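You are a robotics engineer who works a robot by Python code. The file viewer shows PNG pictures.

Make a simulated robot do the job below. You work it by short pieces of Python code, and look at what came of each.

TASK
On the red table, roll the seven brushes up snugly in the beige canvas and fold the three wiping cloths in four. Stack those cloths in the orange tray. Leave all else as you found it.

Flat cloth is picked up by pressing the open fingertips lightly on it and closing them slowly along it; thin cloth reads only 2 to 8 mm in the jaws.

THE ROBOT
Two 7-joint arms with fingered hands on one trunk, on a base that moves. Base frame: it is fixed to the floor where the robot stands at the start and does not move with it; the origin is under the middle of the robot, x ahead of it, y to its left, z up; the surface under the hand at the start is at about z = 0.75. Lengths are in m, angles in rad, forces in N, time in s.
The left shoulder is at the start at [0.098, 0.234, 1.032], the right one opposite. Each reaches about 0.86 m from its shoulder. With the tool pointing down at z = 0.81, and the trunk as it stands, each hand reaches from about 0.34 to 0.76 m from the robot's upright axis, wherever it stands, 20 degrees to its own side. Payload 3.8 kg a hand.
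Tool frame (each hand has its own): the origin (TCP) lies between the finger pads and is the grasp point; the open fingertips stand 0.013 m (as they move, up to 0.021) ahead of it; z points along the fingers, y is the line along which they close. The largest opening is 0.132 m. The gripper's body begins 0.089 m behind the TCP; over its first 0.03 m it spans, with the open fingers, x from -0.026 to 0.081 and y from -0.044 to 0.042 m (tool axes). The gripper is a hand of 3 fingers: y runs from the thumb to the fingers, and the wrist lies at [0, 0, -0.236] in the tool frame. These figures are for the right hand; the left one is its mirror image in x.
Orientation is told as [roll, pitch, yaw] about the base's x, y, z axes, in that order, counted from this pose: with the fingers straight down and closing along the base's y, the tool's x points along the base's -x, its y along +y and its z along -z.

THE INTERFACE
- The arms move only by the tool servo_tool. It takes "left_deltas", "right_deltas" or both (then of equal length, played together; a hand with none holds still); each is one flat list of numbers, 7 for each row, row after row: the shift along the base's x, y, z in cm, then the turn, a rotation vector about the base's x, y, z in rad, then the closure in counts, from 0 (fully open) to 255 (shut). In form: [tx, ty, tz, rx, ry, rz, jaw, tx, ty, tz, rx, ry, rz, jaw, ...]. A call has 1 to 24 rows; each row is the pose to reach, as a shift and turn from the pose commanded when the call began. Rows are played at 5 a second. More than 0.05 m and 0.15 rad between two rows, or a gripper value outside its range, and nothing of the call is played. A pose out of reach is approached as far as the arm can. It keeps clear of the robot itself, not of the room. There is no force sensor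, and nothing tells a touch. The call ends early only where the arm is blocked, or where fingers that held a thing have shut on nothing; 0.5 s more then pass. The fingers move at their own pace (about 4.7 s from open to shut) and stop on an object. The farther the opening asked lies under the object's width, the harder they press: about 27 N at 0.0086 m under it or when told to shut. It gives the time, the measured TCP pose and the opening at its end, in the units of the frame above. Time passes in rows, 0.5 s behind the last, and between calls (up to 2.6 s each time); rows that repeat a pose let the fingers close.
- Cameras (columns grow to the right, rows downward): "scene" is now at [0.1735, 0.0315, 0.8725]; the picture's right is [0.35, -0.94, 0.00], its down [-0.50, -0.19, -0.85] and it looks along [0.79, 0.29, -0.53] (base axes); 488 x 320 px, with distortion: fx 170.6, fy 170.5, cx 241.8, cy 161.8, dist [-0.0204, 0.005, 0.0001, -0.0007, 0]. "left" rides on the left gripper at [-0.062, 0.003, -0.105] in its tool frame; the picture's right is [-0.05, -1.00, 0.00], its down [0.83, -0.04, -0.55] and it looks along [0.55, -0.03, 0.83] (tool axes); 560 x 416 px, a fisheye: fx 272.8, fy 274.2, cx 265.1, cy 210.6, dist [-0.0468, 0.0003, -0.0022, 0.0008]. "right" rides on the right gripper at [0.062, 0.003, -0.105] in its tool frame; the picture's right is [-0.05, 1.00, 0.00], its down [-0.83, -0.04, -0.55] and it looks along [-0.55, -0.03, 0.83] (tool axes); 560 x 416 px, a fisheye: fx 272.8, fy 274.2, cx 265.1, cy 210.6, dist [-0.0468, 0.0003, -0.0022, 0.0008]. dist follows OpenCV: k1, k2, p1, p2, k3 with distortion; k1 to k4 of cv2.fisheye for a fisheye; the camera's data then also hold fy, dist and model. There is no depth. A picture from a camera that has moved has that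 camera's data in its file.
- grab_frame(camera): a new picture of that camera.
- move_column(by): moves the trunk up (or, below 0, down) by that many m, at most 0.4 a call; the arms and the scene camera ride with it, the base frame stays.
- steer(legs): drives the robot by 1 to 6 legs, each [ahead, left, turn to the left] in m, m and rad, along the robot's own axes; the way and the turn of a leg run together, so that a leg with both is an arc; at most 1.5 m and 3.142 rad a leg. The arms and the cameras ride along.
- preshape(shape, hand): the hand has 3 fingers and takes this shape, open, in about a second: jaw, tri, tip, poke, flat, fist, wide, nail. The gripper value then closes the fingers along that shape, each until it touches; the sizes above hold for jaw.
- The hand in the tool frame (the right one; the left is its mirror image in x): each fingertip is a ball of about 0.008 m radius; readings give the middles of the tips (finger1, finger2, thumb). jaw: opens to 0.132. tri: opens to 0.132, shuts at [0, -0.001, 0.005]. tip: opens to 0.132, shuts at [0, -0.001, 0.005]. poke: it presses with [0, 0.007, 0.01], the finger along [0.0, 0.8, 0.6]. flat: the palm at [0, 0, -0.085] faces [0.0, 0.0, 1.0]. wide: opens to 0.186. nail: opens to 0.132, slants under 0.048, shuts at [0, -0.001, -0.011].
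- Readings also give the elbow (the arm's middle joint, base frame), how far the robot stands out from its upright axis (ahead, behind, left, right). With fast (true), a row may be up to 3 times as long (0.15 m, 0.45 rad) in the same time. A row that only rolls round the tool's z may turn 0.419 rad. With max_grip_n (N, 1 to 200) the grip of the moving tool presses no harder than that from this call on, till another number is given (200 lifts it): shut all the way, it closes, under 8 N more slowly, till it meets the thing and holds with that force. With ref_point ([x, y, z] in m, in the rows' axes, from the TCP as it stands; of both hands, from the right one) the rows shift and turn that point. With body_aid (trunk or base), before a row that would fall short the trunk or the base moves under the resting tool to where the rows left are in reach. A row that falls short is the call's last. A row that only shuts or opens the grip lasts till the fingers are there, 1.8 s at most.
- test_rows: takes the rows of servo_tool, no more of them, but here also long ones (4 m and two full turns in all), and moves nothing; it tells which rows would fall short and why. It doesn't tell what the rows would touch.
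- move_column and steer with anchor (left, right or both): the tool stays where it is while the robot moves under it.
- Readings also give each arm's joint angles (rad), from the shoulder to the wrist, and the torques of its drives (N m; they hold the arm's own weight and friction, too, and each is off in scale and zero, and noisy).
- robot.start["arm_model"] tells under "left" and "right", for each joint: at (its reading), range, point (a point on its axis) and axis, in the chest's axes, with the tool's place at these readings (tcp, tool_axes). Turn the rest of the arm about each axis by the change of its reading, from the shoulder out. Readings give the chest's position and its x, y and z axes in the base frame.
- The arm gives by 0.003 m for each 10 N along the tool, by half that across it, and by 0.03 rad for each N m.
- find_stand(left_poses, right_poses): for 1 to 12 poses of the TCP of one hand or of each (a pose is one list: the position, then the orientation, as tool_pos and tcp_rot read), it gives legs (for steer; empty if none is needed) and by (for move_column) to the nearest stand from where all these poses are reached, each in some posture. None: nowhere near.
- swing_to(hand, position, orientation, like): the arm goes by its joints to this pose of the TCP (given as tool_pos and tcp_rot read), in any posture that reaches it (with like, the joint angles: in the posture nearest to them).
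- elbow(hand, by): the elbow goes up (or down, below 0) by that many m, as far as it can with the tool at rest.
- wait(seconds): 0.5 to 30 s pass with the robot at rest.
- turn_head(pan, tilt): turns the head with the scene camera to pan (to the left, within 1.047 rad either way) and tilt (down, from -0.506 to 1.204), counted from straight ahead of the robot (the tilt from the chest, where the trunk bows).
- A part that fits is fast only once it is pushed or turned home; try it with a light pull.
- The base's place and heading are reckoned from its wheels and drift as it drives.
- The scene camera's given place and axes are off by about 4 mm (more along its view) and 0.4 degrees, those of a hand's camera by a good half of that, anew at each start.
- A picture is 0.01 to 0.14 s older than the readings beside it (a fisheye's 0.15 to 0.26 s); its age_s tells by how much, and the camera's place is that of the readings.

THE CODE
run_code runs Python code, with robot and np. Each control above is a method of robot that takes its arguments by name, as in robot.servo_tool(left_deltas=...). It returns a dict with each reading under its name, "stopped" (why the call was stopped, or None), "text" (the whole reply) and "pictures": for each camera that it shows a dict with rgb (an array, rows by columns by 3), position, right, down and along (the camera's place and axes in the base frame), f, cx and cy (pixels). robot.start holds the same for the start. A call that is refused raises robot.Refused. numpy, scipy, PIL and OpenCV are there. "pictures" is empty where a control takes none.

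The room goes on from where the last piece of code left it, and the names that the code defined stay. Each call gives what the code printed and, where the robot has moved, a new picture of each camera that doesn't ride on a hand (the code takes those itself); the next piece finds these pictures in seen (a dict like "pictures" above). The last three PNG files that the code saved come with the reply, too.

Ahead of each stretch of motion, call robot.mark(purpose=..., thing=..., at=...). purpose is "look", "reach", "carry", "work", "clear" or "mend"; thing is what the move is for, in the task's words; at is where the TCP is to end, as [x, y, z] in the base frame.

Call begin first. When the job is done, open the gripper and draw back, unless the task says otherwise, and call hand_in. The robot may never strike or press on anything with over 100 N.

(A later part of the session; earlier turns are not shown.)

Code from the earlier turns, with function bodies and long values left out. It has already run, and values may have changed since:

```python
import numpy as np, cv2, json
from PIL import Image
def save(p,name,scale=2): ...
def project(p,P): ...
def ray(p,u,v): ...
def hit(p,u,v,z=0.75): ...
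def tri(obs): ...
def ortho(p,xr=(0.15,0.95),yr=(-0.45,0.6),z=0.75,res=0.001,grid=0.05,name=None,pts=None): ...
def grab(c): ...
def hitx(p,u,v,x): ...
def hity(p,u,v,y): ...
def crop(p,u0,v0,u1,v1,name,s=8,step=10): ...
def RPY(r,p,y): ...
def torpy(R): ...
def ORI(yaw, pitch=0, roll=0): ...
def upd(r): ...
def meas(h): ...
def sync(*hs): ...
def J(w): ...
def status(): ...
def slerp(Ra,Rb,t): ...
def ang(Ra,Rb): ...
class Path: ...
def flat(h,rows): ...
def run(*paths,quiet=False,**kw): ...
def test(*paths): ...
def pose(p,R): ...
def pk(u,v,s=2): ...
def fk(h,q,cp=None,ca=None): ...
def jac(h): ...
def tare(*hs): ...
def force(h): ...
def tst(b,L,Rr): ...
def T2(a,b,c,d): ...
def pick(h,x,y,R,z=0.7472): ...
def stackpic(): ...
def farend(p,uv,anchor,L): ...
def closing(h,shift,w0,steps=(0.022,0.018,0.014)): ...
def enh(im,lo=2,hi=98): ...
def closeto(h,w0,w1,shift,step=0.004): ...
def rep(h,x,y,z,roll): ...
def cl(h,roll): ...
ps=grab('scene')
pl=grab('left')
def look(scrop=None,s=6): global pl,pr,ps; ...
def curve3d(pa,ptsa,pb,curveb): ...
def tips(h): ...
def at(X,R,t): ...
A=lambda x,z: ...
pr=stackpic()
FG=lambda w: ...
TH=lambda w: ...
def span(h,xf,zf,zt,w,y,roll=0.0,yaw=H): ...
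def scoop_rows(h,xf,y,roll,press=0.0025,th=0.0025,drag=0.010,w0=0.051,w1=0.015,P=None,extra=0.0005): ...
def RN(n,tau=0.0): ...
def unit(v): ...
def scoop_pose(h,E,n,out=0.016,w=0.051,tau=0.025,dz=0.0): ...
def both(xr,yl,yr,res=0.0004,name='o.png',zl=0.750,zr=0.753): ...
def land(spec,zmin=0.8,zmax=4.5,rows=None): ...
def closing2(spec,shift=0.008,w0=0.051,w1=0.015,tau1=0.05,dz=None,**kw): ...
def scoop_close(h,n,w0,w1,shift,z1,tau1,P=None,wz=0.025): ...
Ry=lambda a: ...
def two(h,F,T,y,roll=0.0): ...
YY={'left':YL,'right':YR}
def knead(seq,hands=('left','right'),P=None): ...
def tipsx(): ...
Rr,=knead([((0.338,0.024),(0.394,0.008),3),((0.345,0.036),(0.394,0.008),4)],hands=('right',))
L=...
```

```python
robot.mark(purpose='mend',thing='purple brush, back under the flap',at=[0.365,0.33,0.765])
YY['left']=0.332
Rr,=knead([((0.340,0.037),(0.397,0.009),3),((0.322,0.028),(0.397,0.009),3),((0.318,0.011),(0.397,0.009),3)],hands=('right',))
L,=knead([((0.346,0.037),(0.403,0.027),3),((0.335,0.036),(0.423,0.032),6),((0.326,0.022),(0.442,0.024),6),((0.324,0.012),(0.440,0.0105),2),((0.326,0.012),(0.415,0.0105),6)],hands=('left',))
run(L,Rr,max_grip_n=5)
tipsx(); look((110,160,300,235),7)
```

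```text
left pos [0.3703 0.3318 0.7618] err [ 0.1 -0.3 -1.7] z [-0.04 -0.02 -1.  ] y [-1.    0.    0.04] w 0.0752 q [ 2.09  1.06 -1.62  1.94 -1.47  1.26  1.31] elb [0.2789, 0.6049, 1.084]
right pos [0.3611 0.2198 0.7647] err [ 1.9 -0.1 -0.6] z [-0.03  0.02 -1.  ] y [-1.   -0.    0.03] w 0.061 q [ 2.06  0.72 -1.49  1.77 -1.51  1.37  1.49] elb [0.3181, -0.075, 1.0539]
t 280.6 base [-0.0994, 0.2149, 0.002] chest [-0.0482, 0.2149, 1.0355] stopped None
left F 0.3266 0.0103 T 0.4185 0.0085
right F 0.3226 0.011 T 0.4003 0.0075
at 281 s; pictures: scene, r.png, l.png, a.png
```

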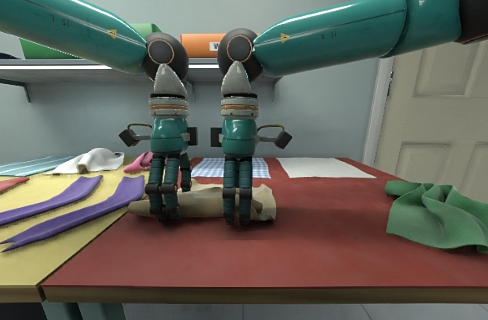

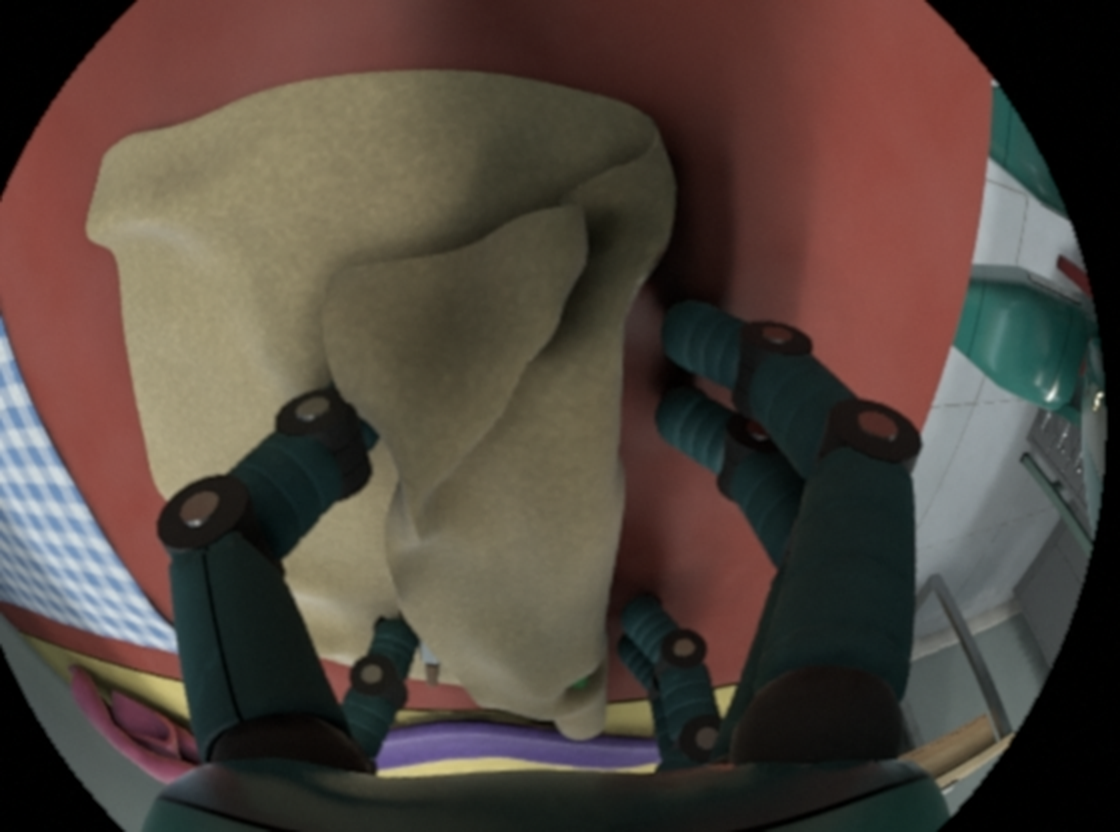

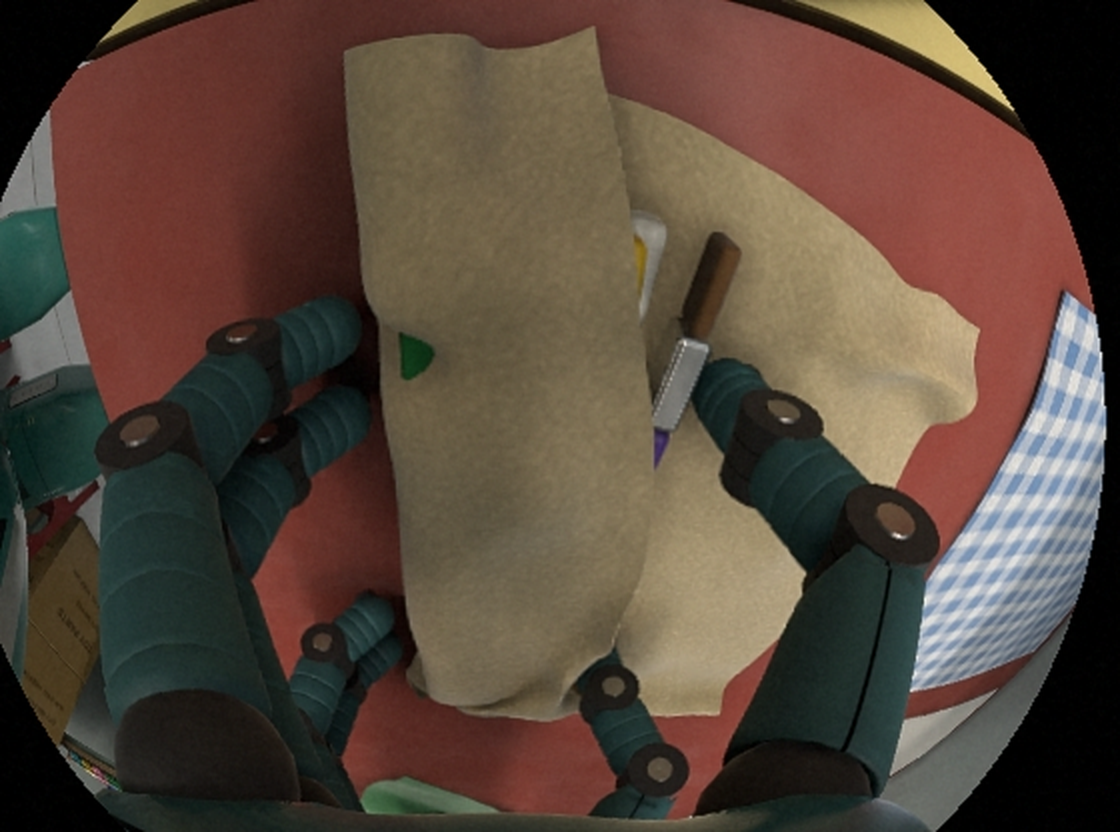

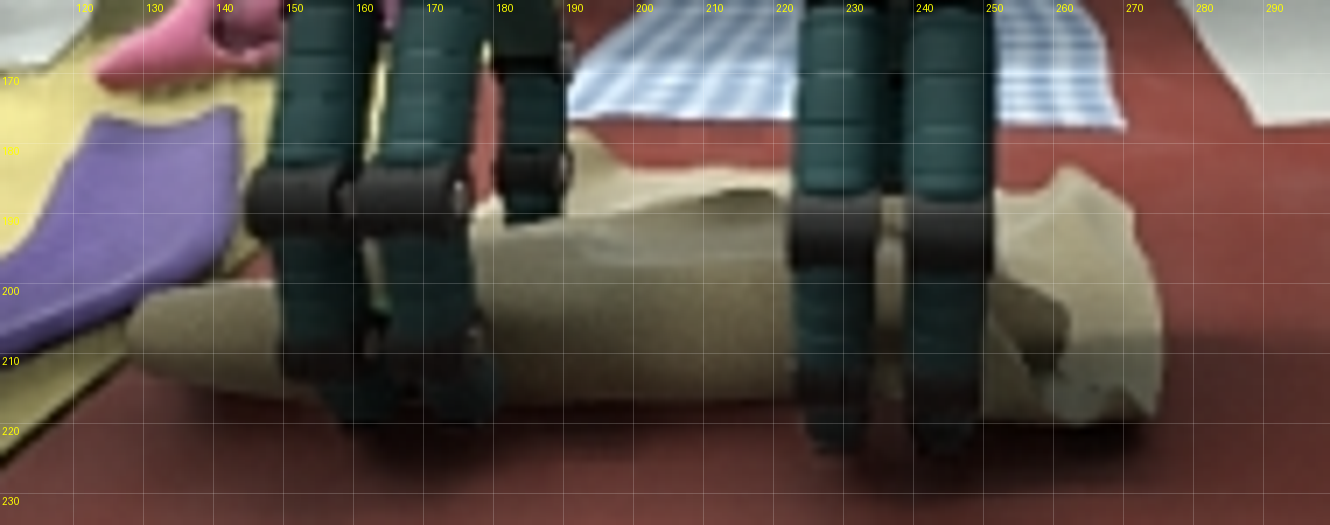

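```python
run(*knead([((0.330,0.011),{'left':(0.394,0.0115),'right':(0.393,0.011)},7)]),max_grip_n=5)
tipsx(); look((110,160,300,235),7)
```

```text
left pos [0.3619 0.3323 0.7621] err [ 0.3  0.2 -1.4] z [-0.02 -0.02 -1.  ] y [-1.    0.    0.02] w 0.0436 q [ 2.09  1.08 -1.63  2.   -1.5   1.25  1.35] elb [0.2771, 0.6089, 1.0861]
right pos [0.3642 0.2197 0.7638] err [ 1.1 -0.2 -2.5] z [-0.03  0.02 -1.  ] y [-1.   -0.    0.03] w 0.0432 q [ 2.06  0.72 -1.49  1.76 -1.52  1.37  1.49] elb [0.318, -0.0741, 1.0542]
t 282.6 base [-0.0994, 0.2149, 0.002] chest [-0.048, 0.2149, 1.0355] stopped None
left F 0.3328 0.0102 T 0.3919 0.0097
right F 0.3358 0.0091 T 0.3955 0.0089
at 283 s; pictures: scene, r.png, l.png, a.png
```

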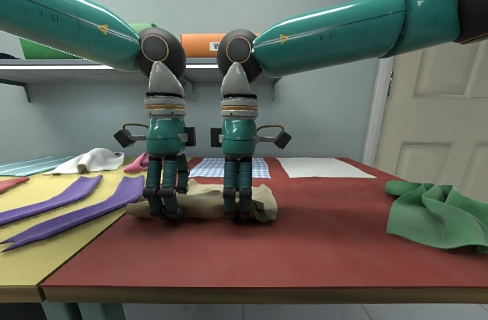

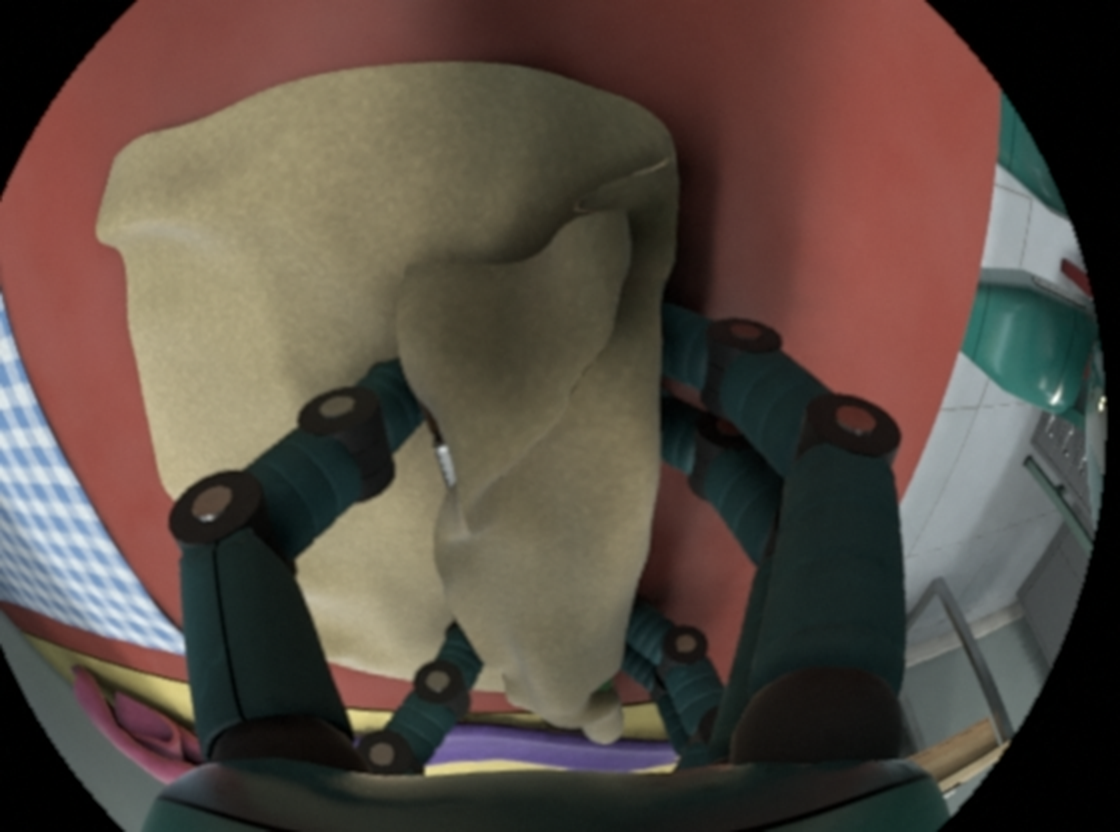

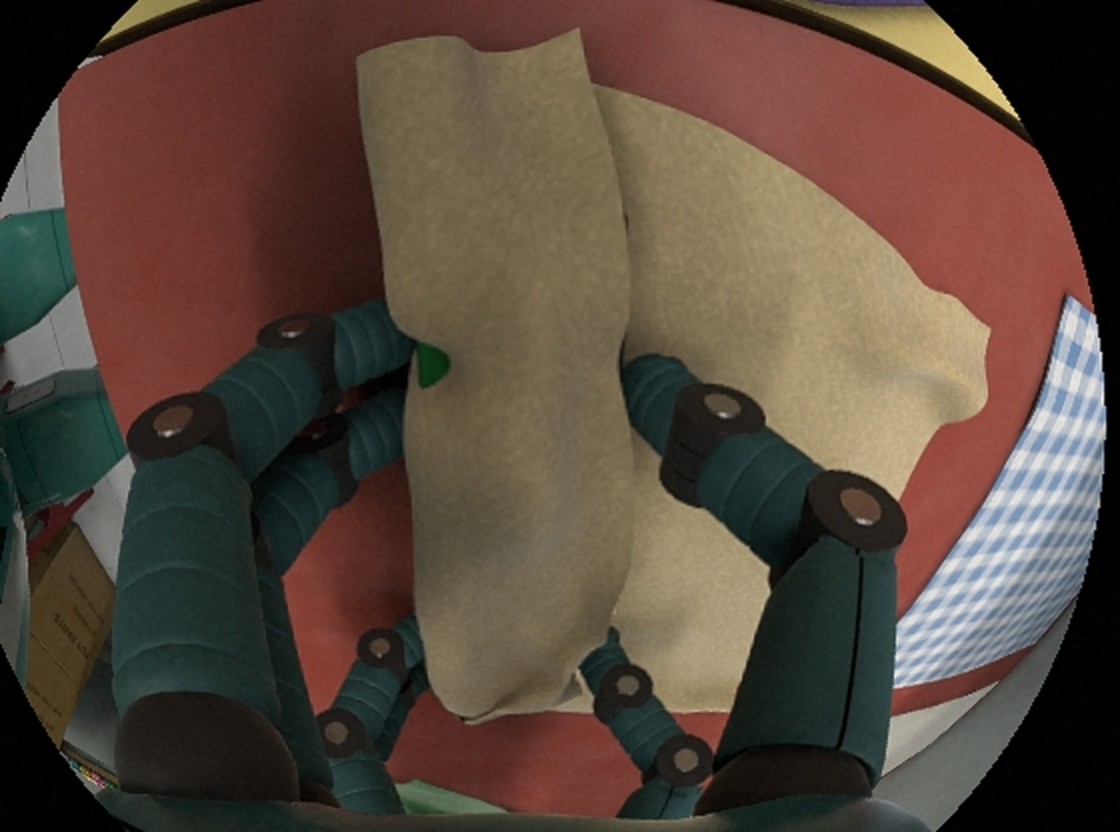

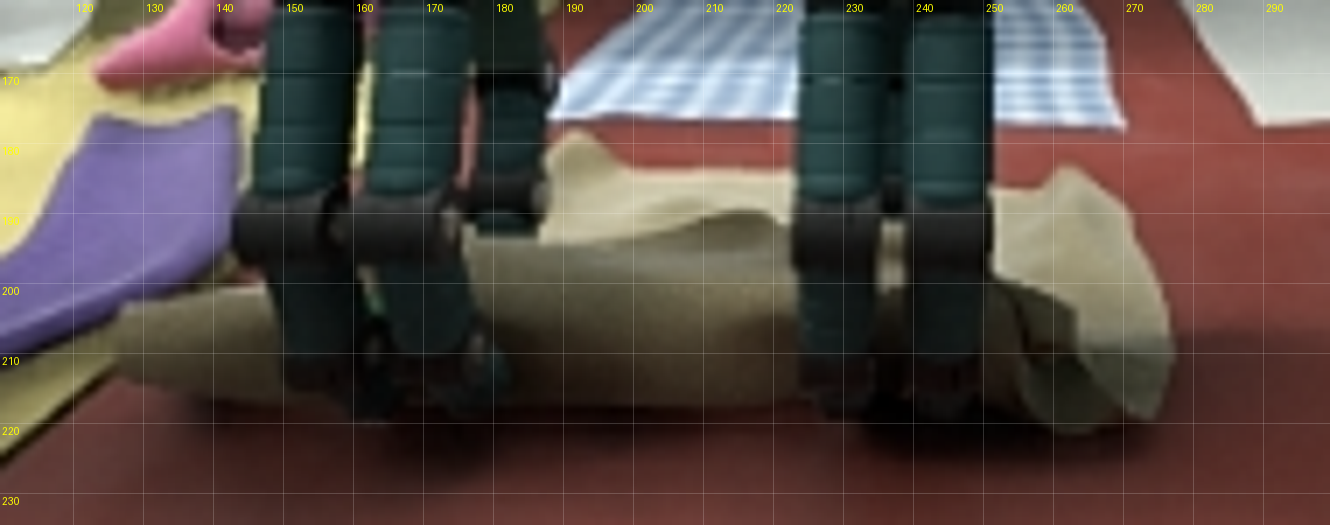

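```python
robot.mark(purpose='work',thing='roll of brushes in the beige canvas',at=[0.385,0.332,0.77])
run(*knead([((0.343,0.015),(0.397,0.011),3),((0.354,0.023),(0.402,0.011),4),((0.365,0.031),(0.408,0.011),4)]),max_grip_n=5)
tipsx(); look((110,160,300,235),7)
```

```text
left pos [0.3886 0.3322 0.7715] err [ 0.4  0.3 -1.5] z [-0.45 -0.02 -0.89] y [-0.89  0.01  0.45] w 0.0274 q [ 2.02  0.87 -1.56  1.4  -1.07  1.59  0.9 ] elb [0.3039, 0.5559, 1.052]
right pos [0.3916 0.22   0.7734] err [ 1.4 -0.1 -2.6] z [-0.45  0.02 -0.89] y [-0.89 -0.    0.45] w 0.0284 q [ 2.    0.54 -1.41  1.14 -1.15  1.67  1.03] elb [0.3231, -0.0231, 1.022]
t 285.8 base [-0.0994, 0.2149, 0.002] chest [-0.0479, 0.215, 1.0355] stopped None
left F 0.3664 0.03 T 0.4054 0.0102
right F 0.3714 0.0273 T 0.409 0.011
at 286 s; pictures: scene, r.png, l.png, a.png
```

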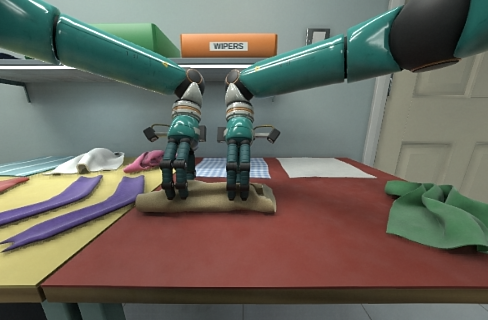

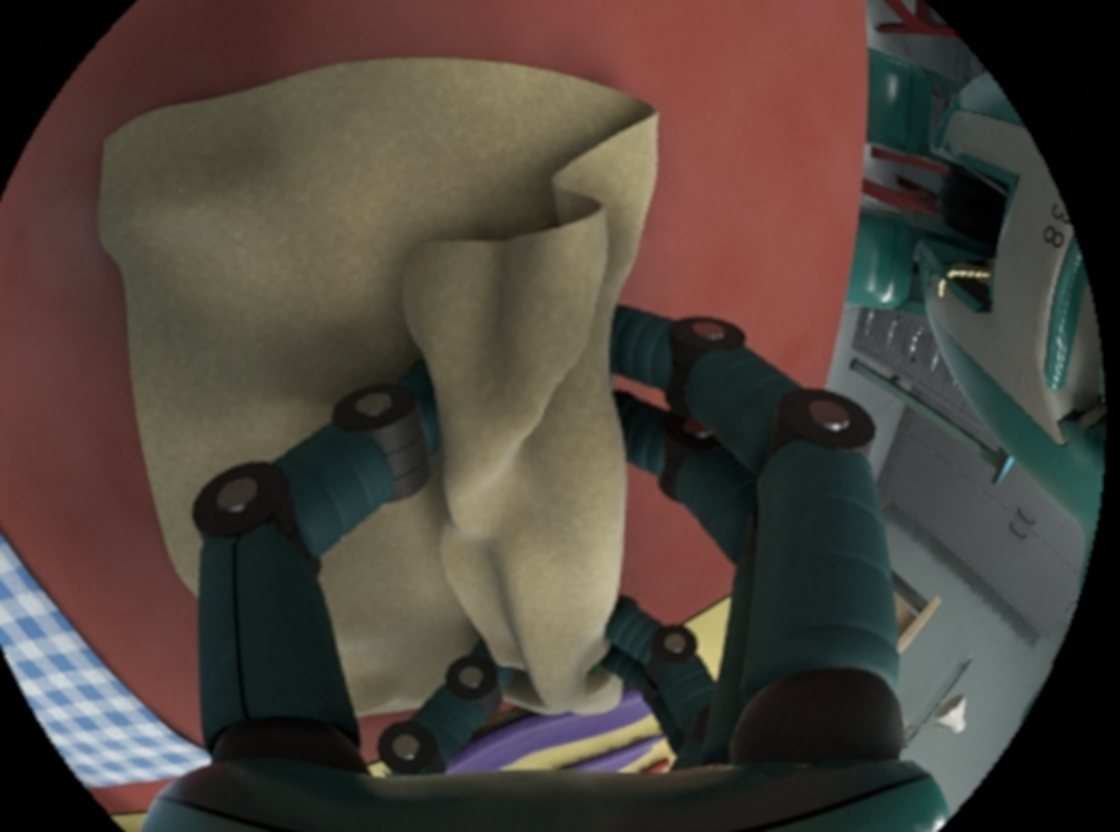

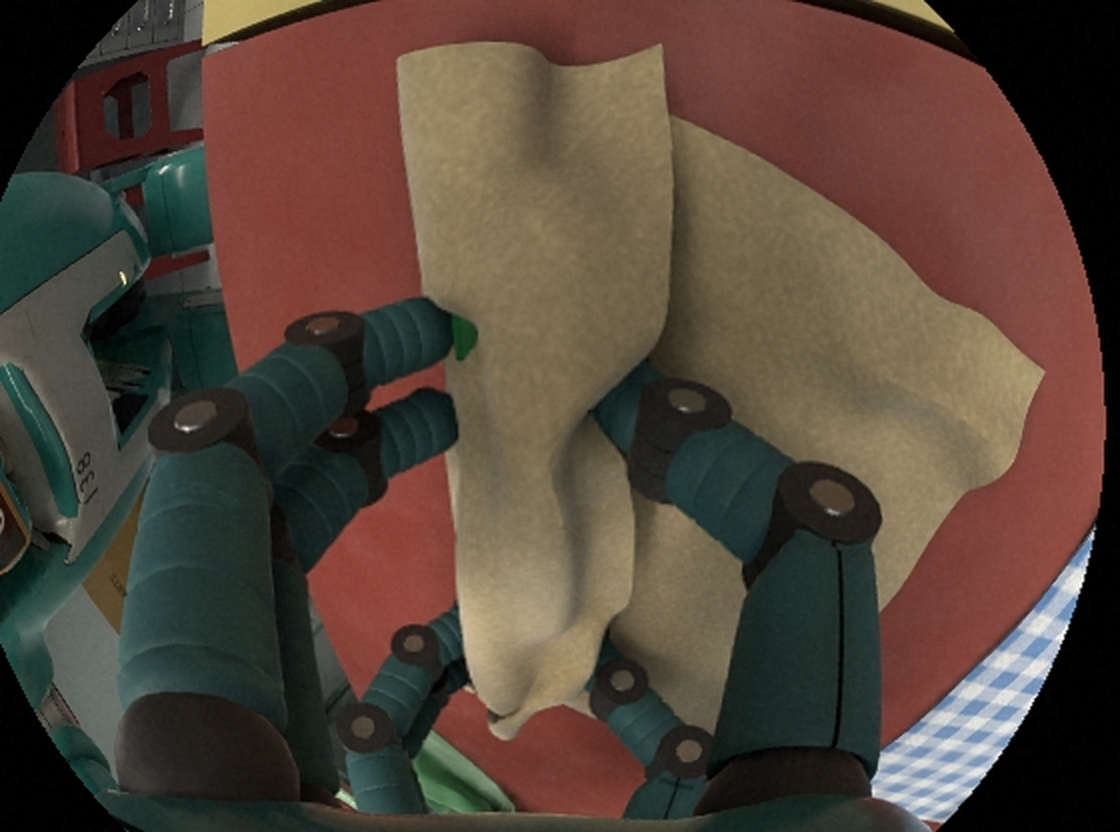

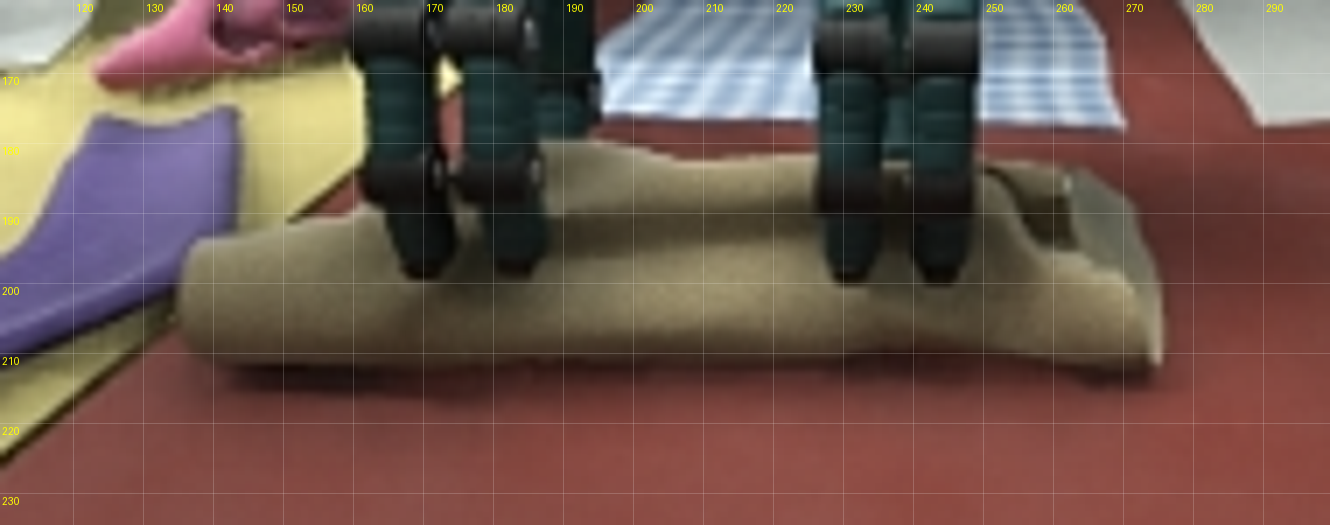

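```python
F={'left':(0.366,0.030),'right':(0.367,0.029)}
run(*knead([(F,(0.422,0.014),3),(F,(0.440,0.020),4),(F,(0.440,0.042),3)]),max_grip_n=5)
tipsx(); look((110,160,300,235),7)
```

```text
left pos [0.4027 0.3318 0.7865] err [ 0.9 -0.4 -1.6] z [ 0.14 -0.02 -0.99] y [-0.99 -0.   -0.14] w 0.0565 q [ 2.14  1.09 -1.63  1.99 -1.61  1.24  1.38] elb [0.2738, 0.6091, 1.1011]
right pos [0.4055 0.2193 0.788 ] err [ 1.2 -0.5 -2.6] z [ 0.16  0.02 -0.99] y [-0.99 -0.   -0.16] w 0.0556 q [ 2.14  0.74 -1.53  1.78 -1.64  1.34  1.52] elb [0.3161, -0.0742, 1.0802]
t 288.5 base [-0.0994, 0.2149, 0.002] chest [-0.0481, 0.2149, 1.0368] stopped None
left F 0.3676 0.0293 T 0.4397 0.0412
right F 0.3709 0.0273 T 0.4422 0.0394
at 289 s; pictures: scene, r.png, l.png, a.png
```

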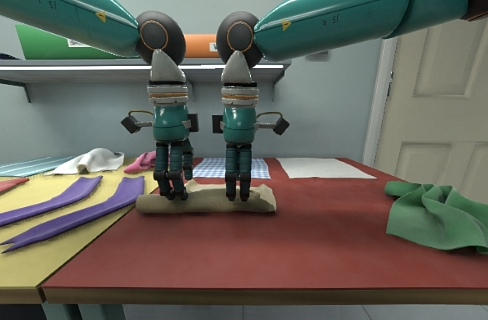

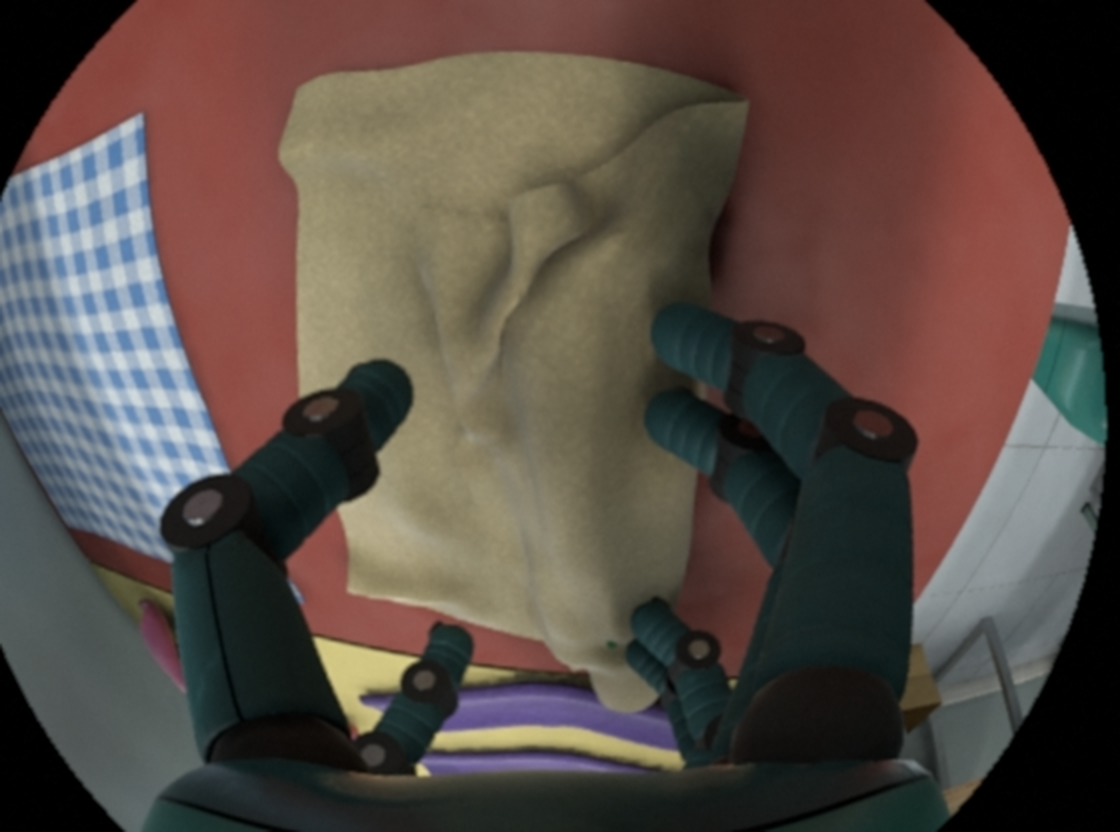

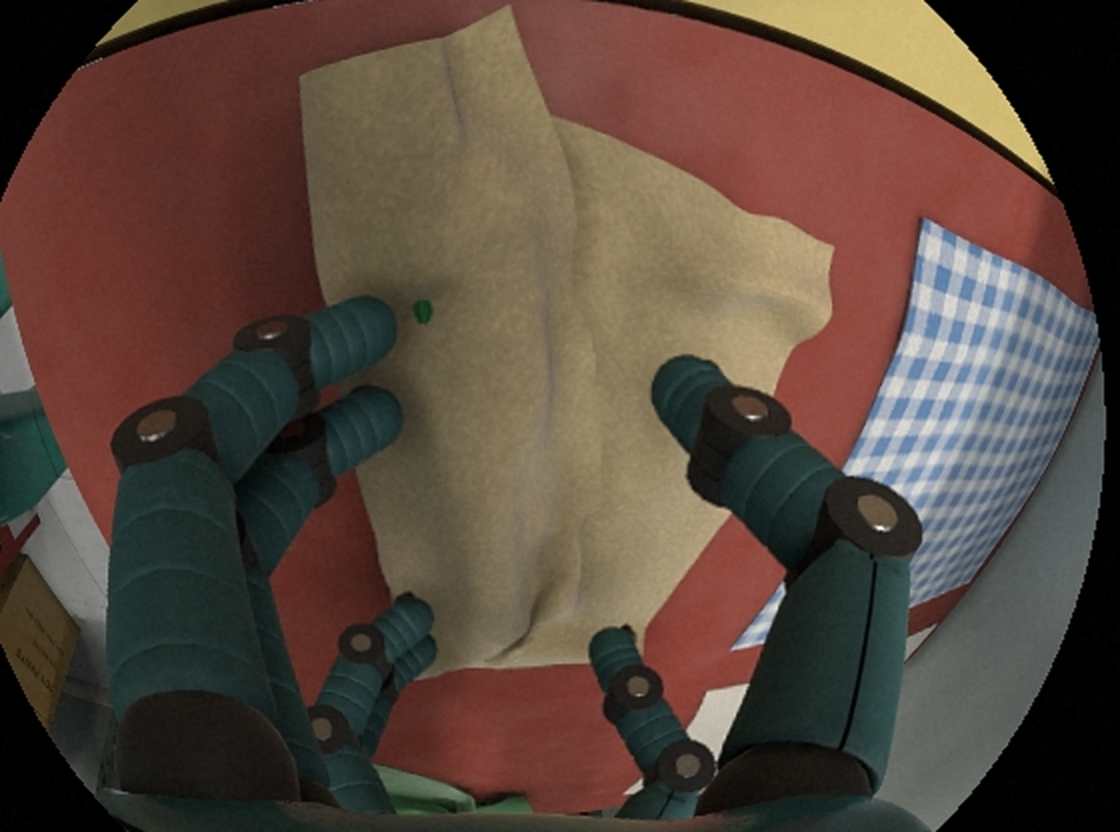

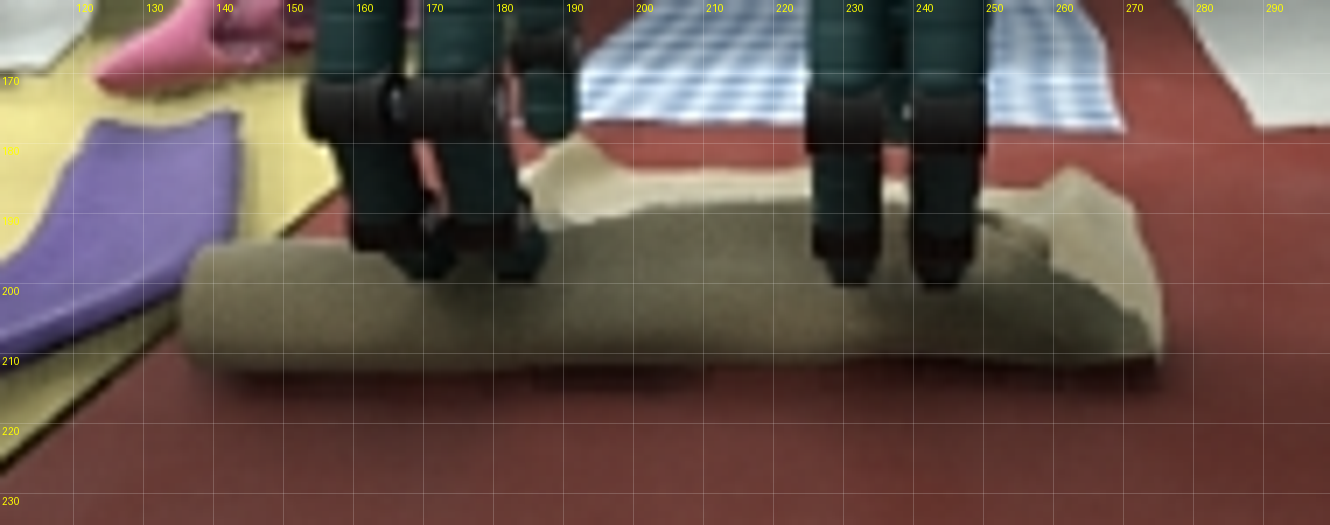

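```python
def boost(name):
    a=np.asarray(Image.open(name).convert('RGB')).astype(np.float32); g=cv2.GaussianBlur(a,(0,0),2.0); b=cv2.GaussianBlur(a,(0,0),18)
    Image.fromarray(np.clip(b*0.9+(g-b)*3.2+15,0,255).astype(np.uint8)).save(name)
ortho(pl,xr=(0.32,0.52),yr=(0.12,0.44),z=0.756,res=0.0003,grid=0.02,name='l.png'); boost('l.png')
ortho(pr,xr=(0.32,0.52),yr=(0.12,0.44),z=0.759,res=0.0003,grid=0.02,name='r.png'); boost('r.png')
for uv in [(215,188.5),(200,189.5),(160,194),(215,211)]: print(uv,[hitx(ps,*uv,x).round(3) for x in (0.36,0.38,0.40,0.42)])
```

```text
(215, 188.5) [array([0.36 , 0.261, 0.795]), array([0.38 , 0.265, 0.787]), array([0.4  , 0.268, 0.778]), array([0.42 , 0.271, 0.77 ])]
(200, 189.5) [array([0.36 , 0.287, 0.793]), array([0.38 , 0.292, 0.785]), array([0.4  , 0.298, 0.776]), array([0.42 , 0.303, 0.767])]
(160, 194) [array([0.36 , 0.358, 0.785]), array([0.38 , 0.368, 0.776]), array([0.4  , 0.378, 0.766]), array([0.42 , 0.389, 0.757])]
(215, 211) [array([0.36 , 0.263, 0.752]), array([0.38 , 0.266, 0.74 ]), array([0.4  , 0.27 , 0.729]), array([0.42 , 0.273, 0.717])]
at 289 s; pictures: l.png, r.png
```

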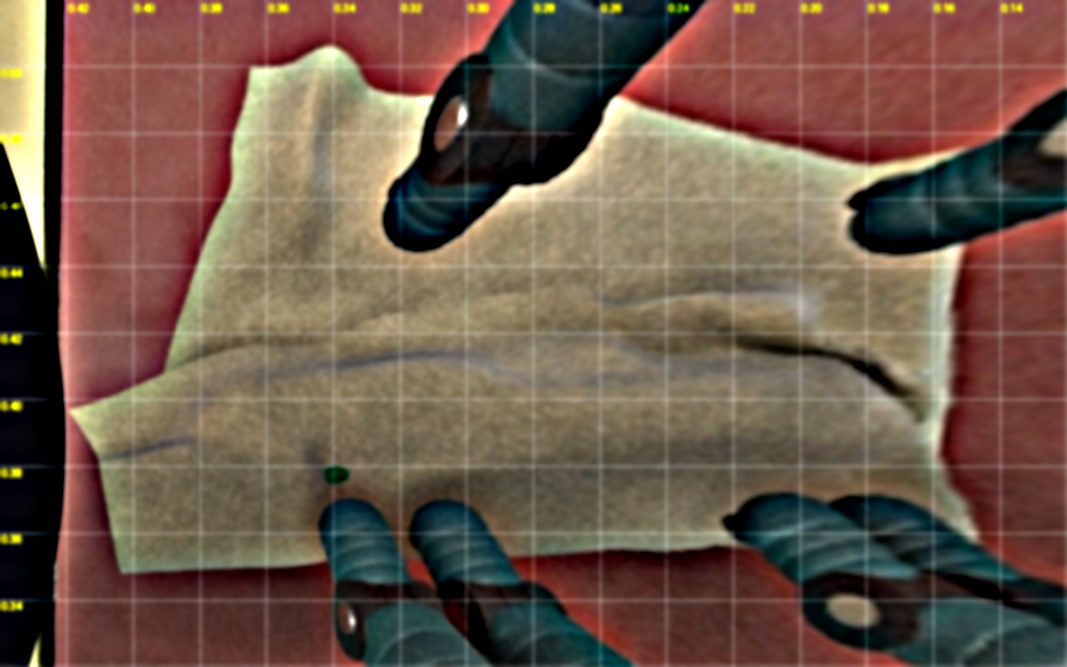

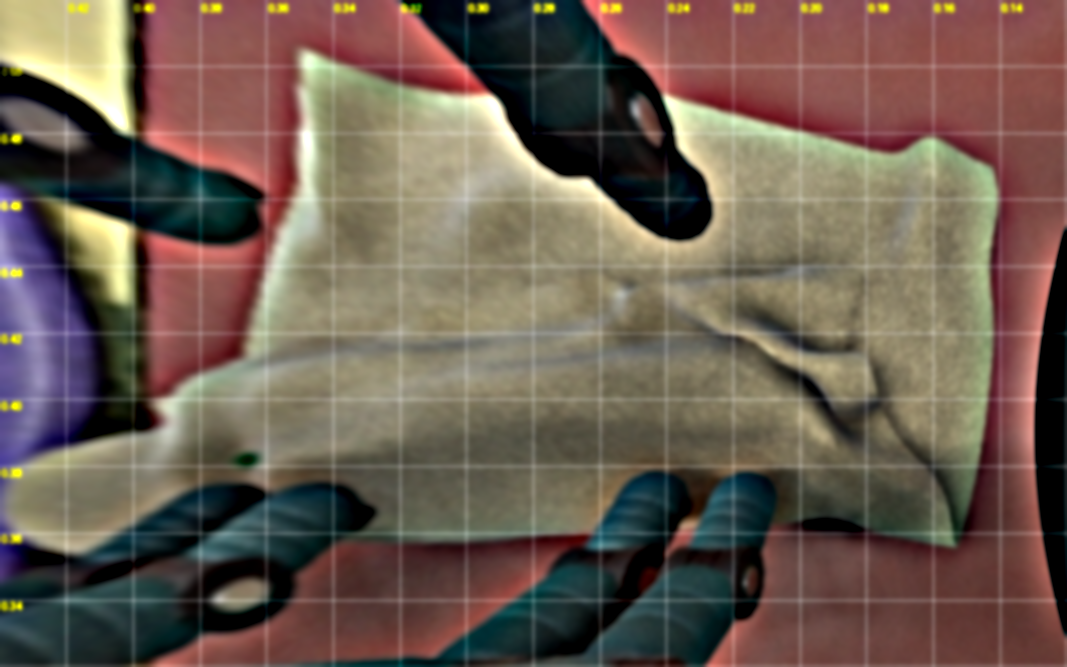

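```python
robot.mark(purpose='work',thing='edge of the beige canvas, tucked under the brushes',at=[0.378,0.335,0.762])
YY['left']=0.338; YY['right']=0.222
run(*knead([((0.345,0.032),{'left':(0.442,0.030),'right':(0.452,0.030)},5),((0.340,0.012),{'left':(0.438,0.013),'right':(0.450,0.013)},3),((0.343,0.012),{'left':(0.412,0.012),'right':(0.416,0.012)},7)]),max_grip_n=5)
tipsx(); look((110,160,300,235),7)
```

```text
left pos [0.3775 0.3379 0.7624] err [ 0.4 -0.2 -1.9] z [-0.03 -0.02 -1.  ] y [-1.    0.    0.03] w 0.0517 q [ 2.1   1.07 -1.65  1.93 -1.47  1.24  1.28] elb [0.277, 0.6068, 1.0889]
right pos [0.3822 0.2217 0.7647] err [ 1.1 -0.2 -2.6] z [-0.02  0.02 -1.  ] y [-1.    0.    0.02] w 0.0569 q [ 2.08  0.7  -1.5   1.69 -1.5   1.36  1.43] elb [0.3191, -0.069, 1.057]
t 292.0 base [-0.0994, 0.2149, 0.002] chest [-0.048, 0.2149, 1.0358] stopped None
left F 0.3432 0.0109 T 0.4115 0.0102
right F 0.3453 0.0104 T 0.4186 0.0095
at 292 s; pictures: scene, r.png, l.png, a.png
```

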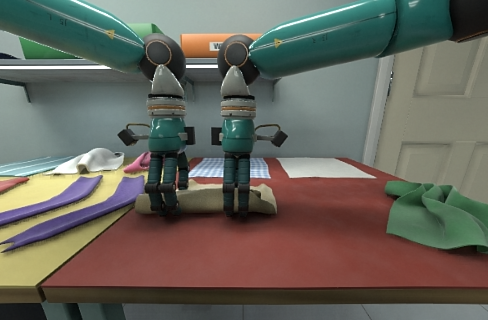

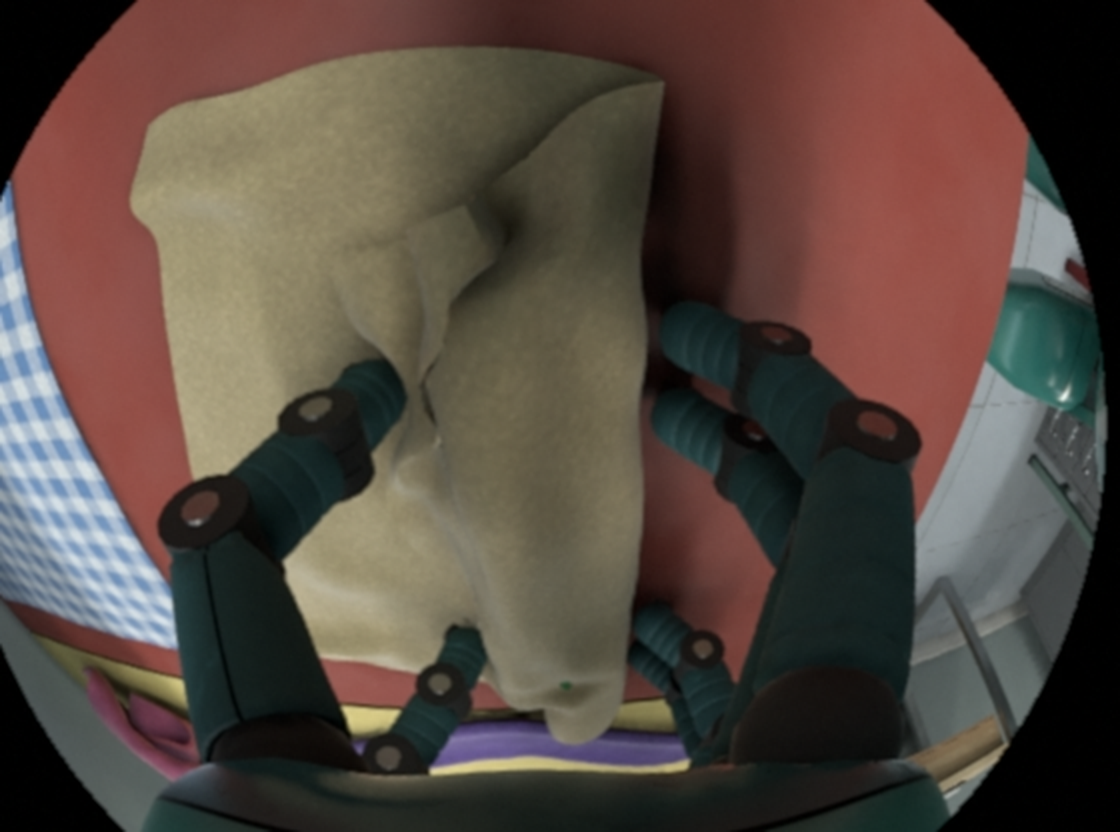

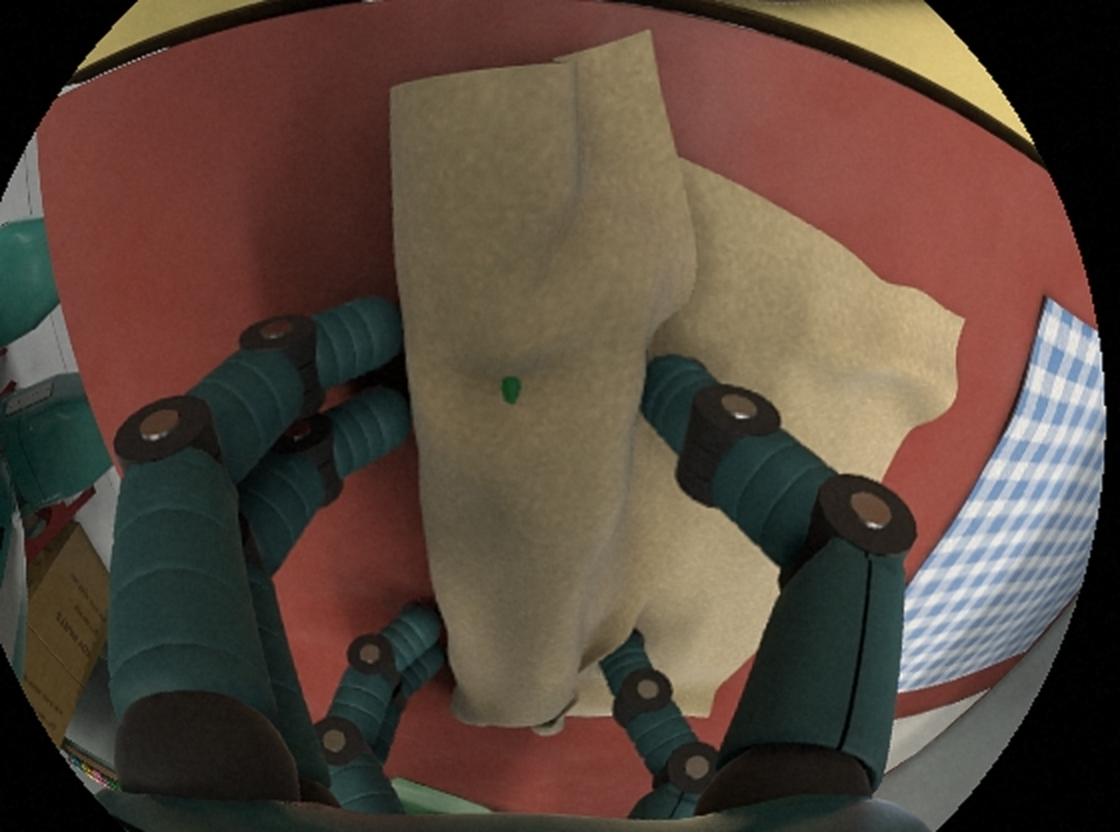

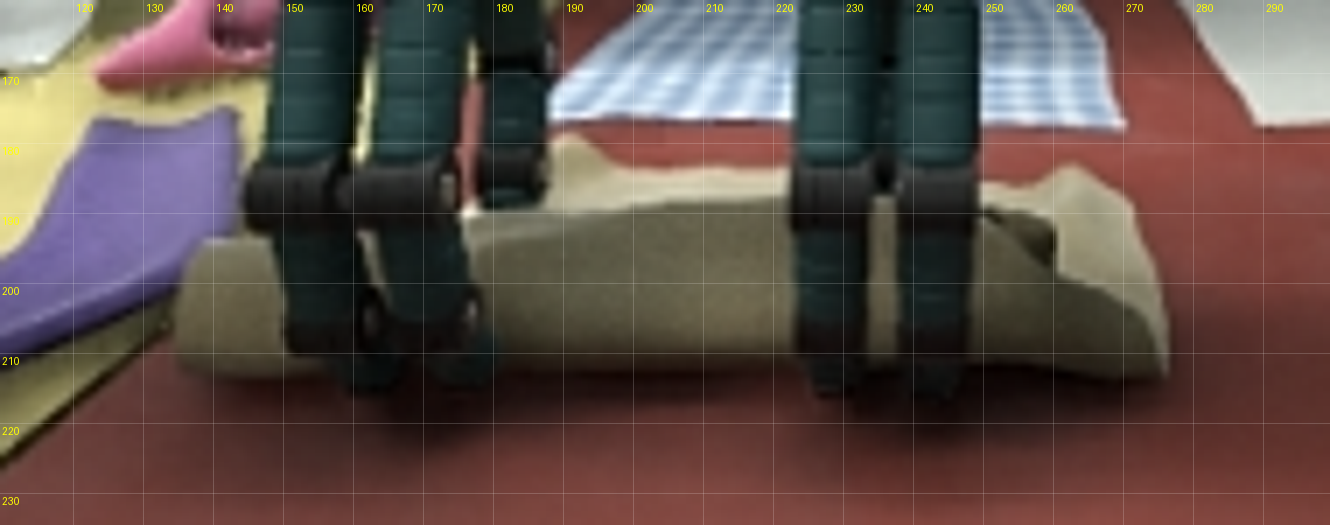

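```python
crop(pr,130,80,330,370,'r.png',4); boost('r.png'); crop(pl,250,130,400,370,'l.png',5); boost('l.png')
```

```text
at 292 s; pictures: r.png, l.png
```

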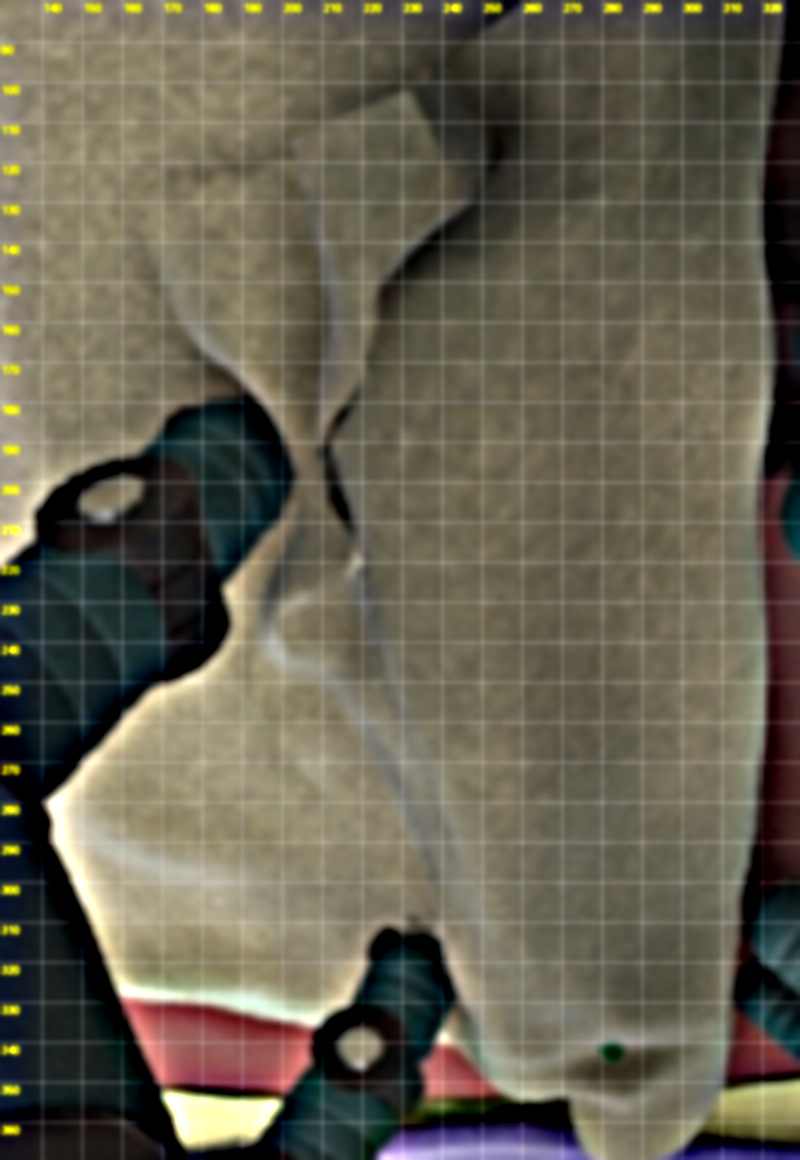

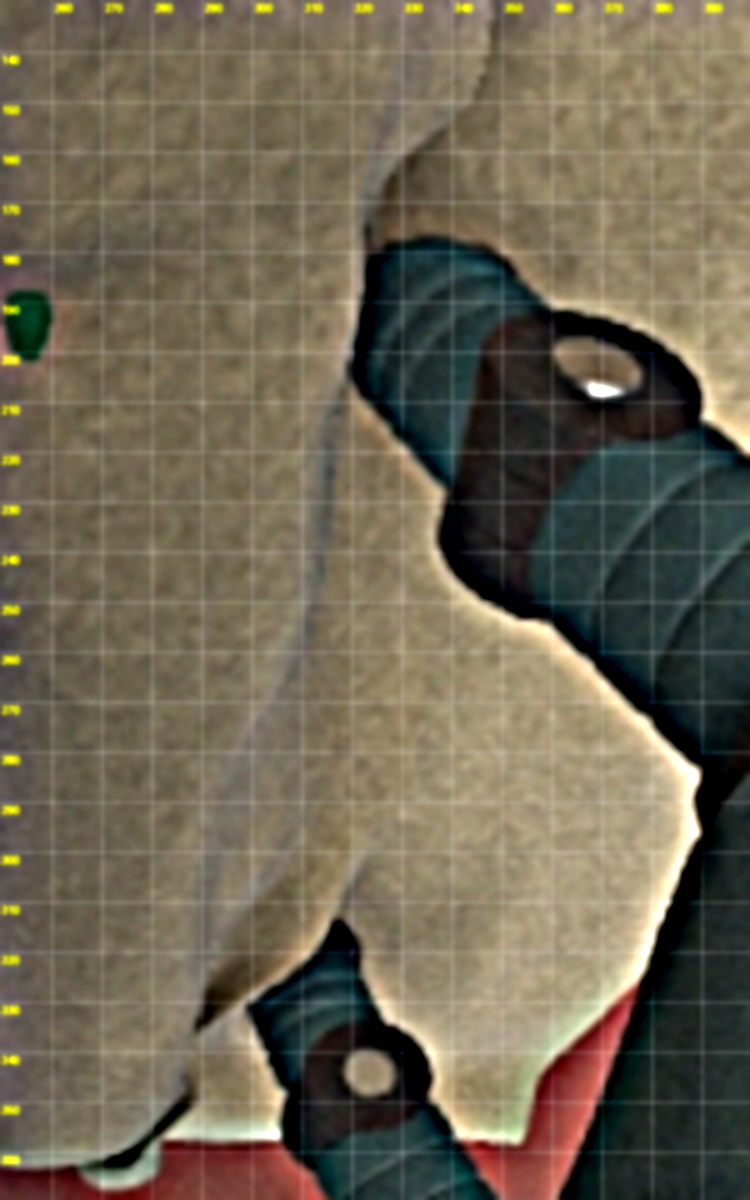

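```python
run(*knead([((0.342,0.013),{'left':(0.396,0.012),'right':(0.396,0.012)},6)]),max_grip_n=5)
tipsx(); look((110,160,300,235),7)
```

```text
left pos [0.3697 0.3378 0.7661] err [ 1.  -0.3  1.3] z [-0.04 -0.02 -1.  ] y [-1.    0.    0.04] w 0.0358 q [ 2.1   1.08 -1.64  1.95 -1.45  1.25  1.28] elb [0.2759, 0.609, 1.0899]
right pos [0.3723 0.2215 0.7662] err [ 1.6 -0.4 -1.6] z [-0.04  0.02 -1.  ] y [-1.    0.    0.04] w 0.0403 q [ 2.07  0.71 -1.5   1.71 -1.48  1.37  1.44] elb [0.319, -0.0702, 1.0567]
t 294.0 base [-0.0994, 0.2149, 0.002] chest [-0.0484, 0.2148, 1.0358] stopped None
left F 0.344 0.0145 T 0.3956 0.0143
right F 0.346 0.0123 T 0.3993 0.012
at 294 s; pictures: scene, r.png, l.png, a.png
```

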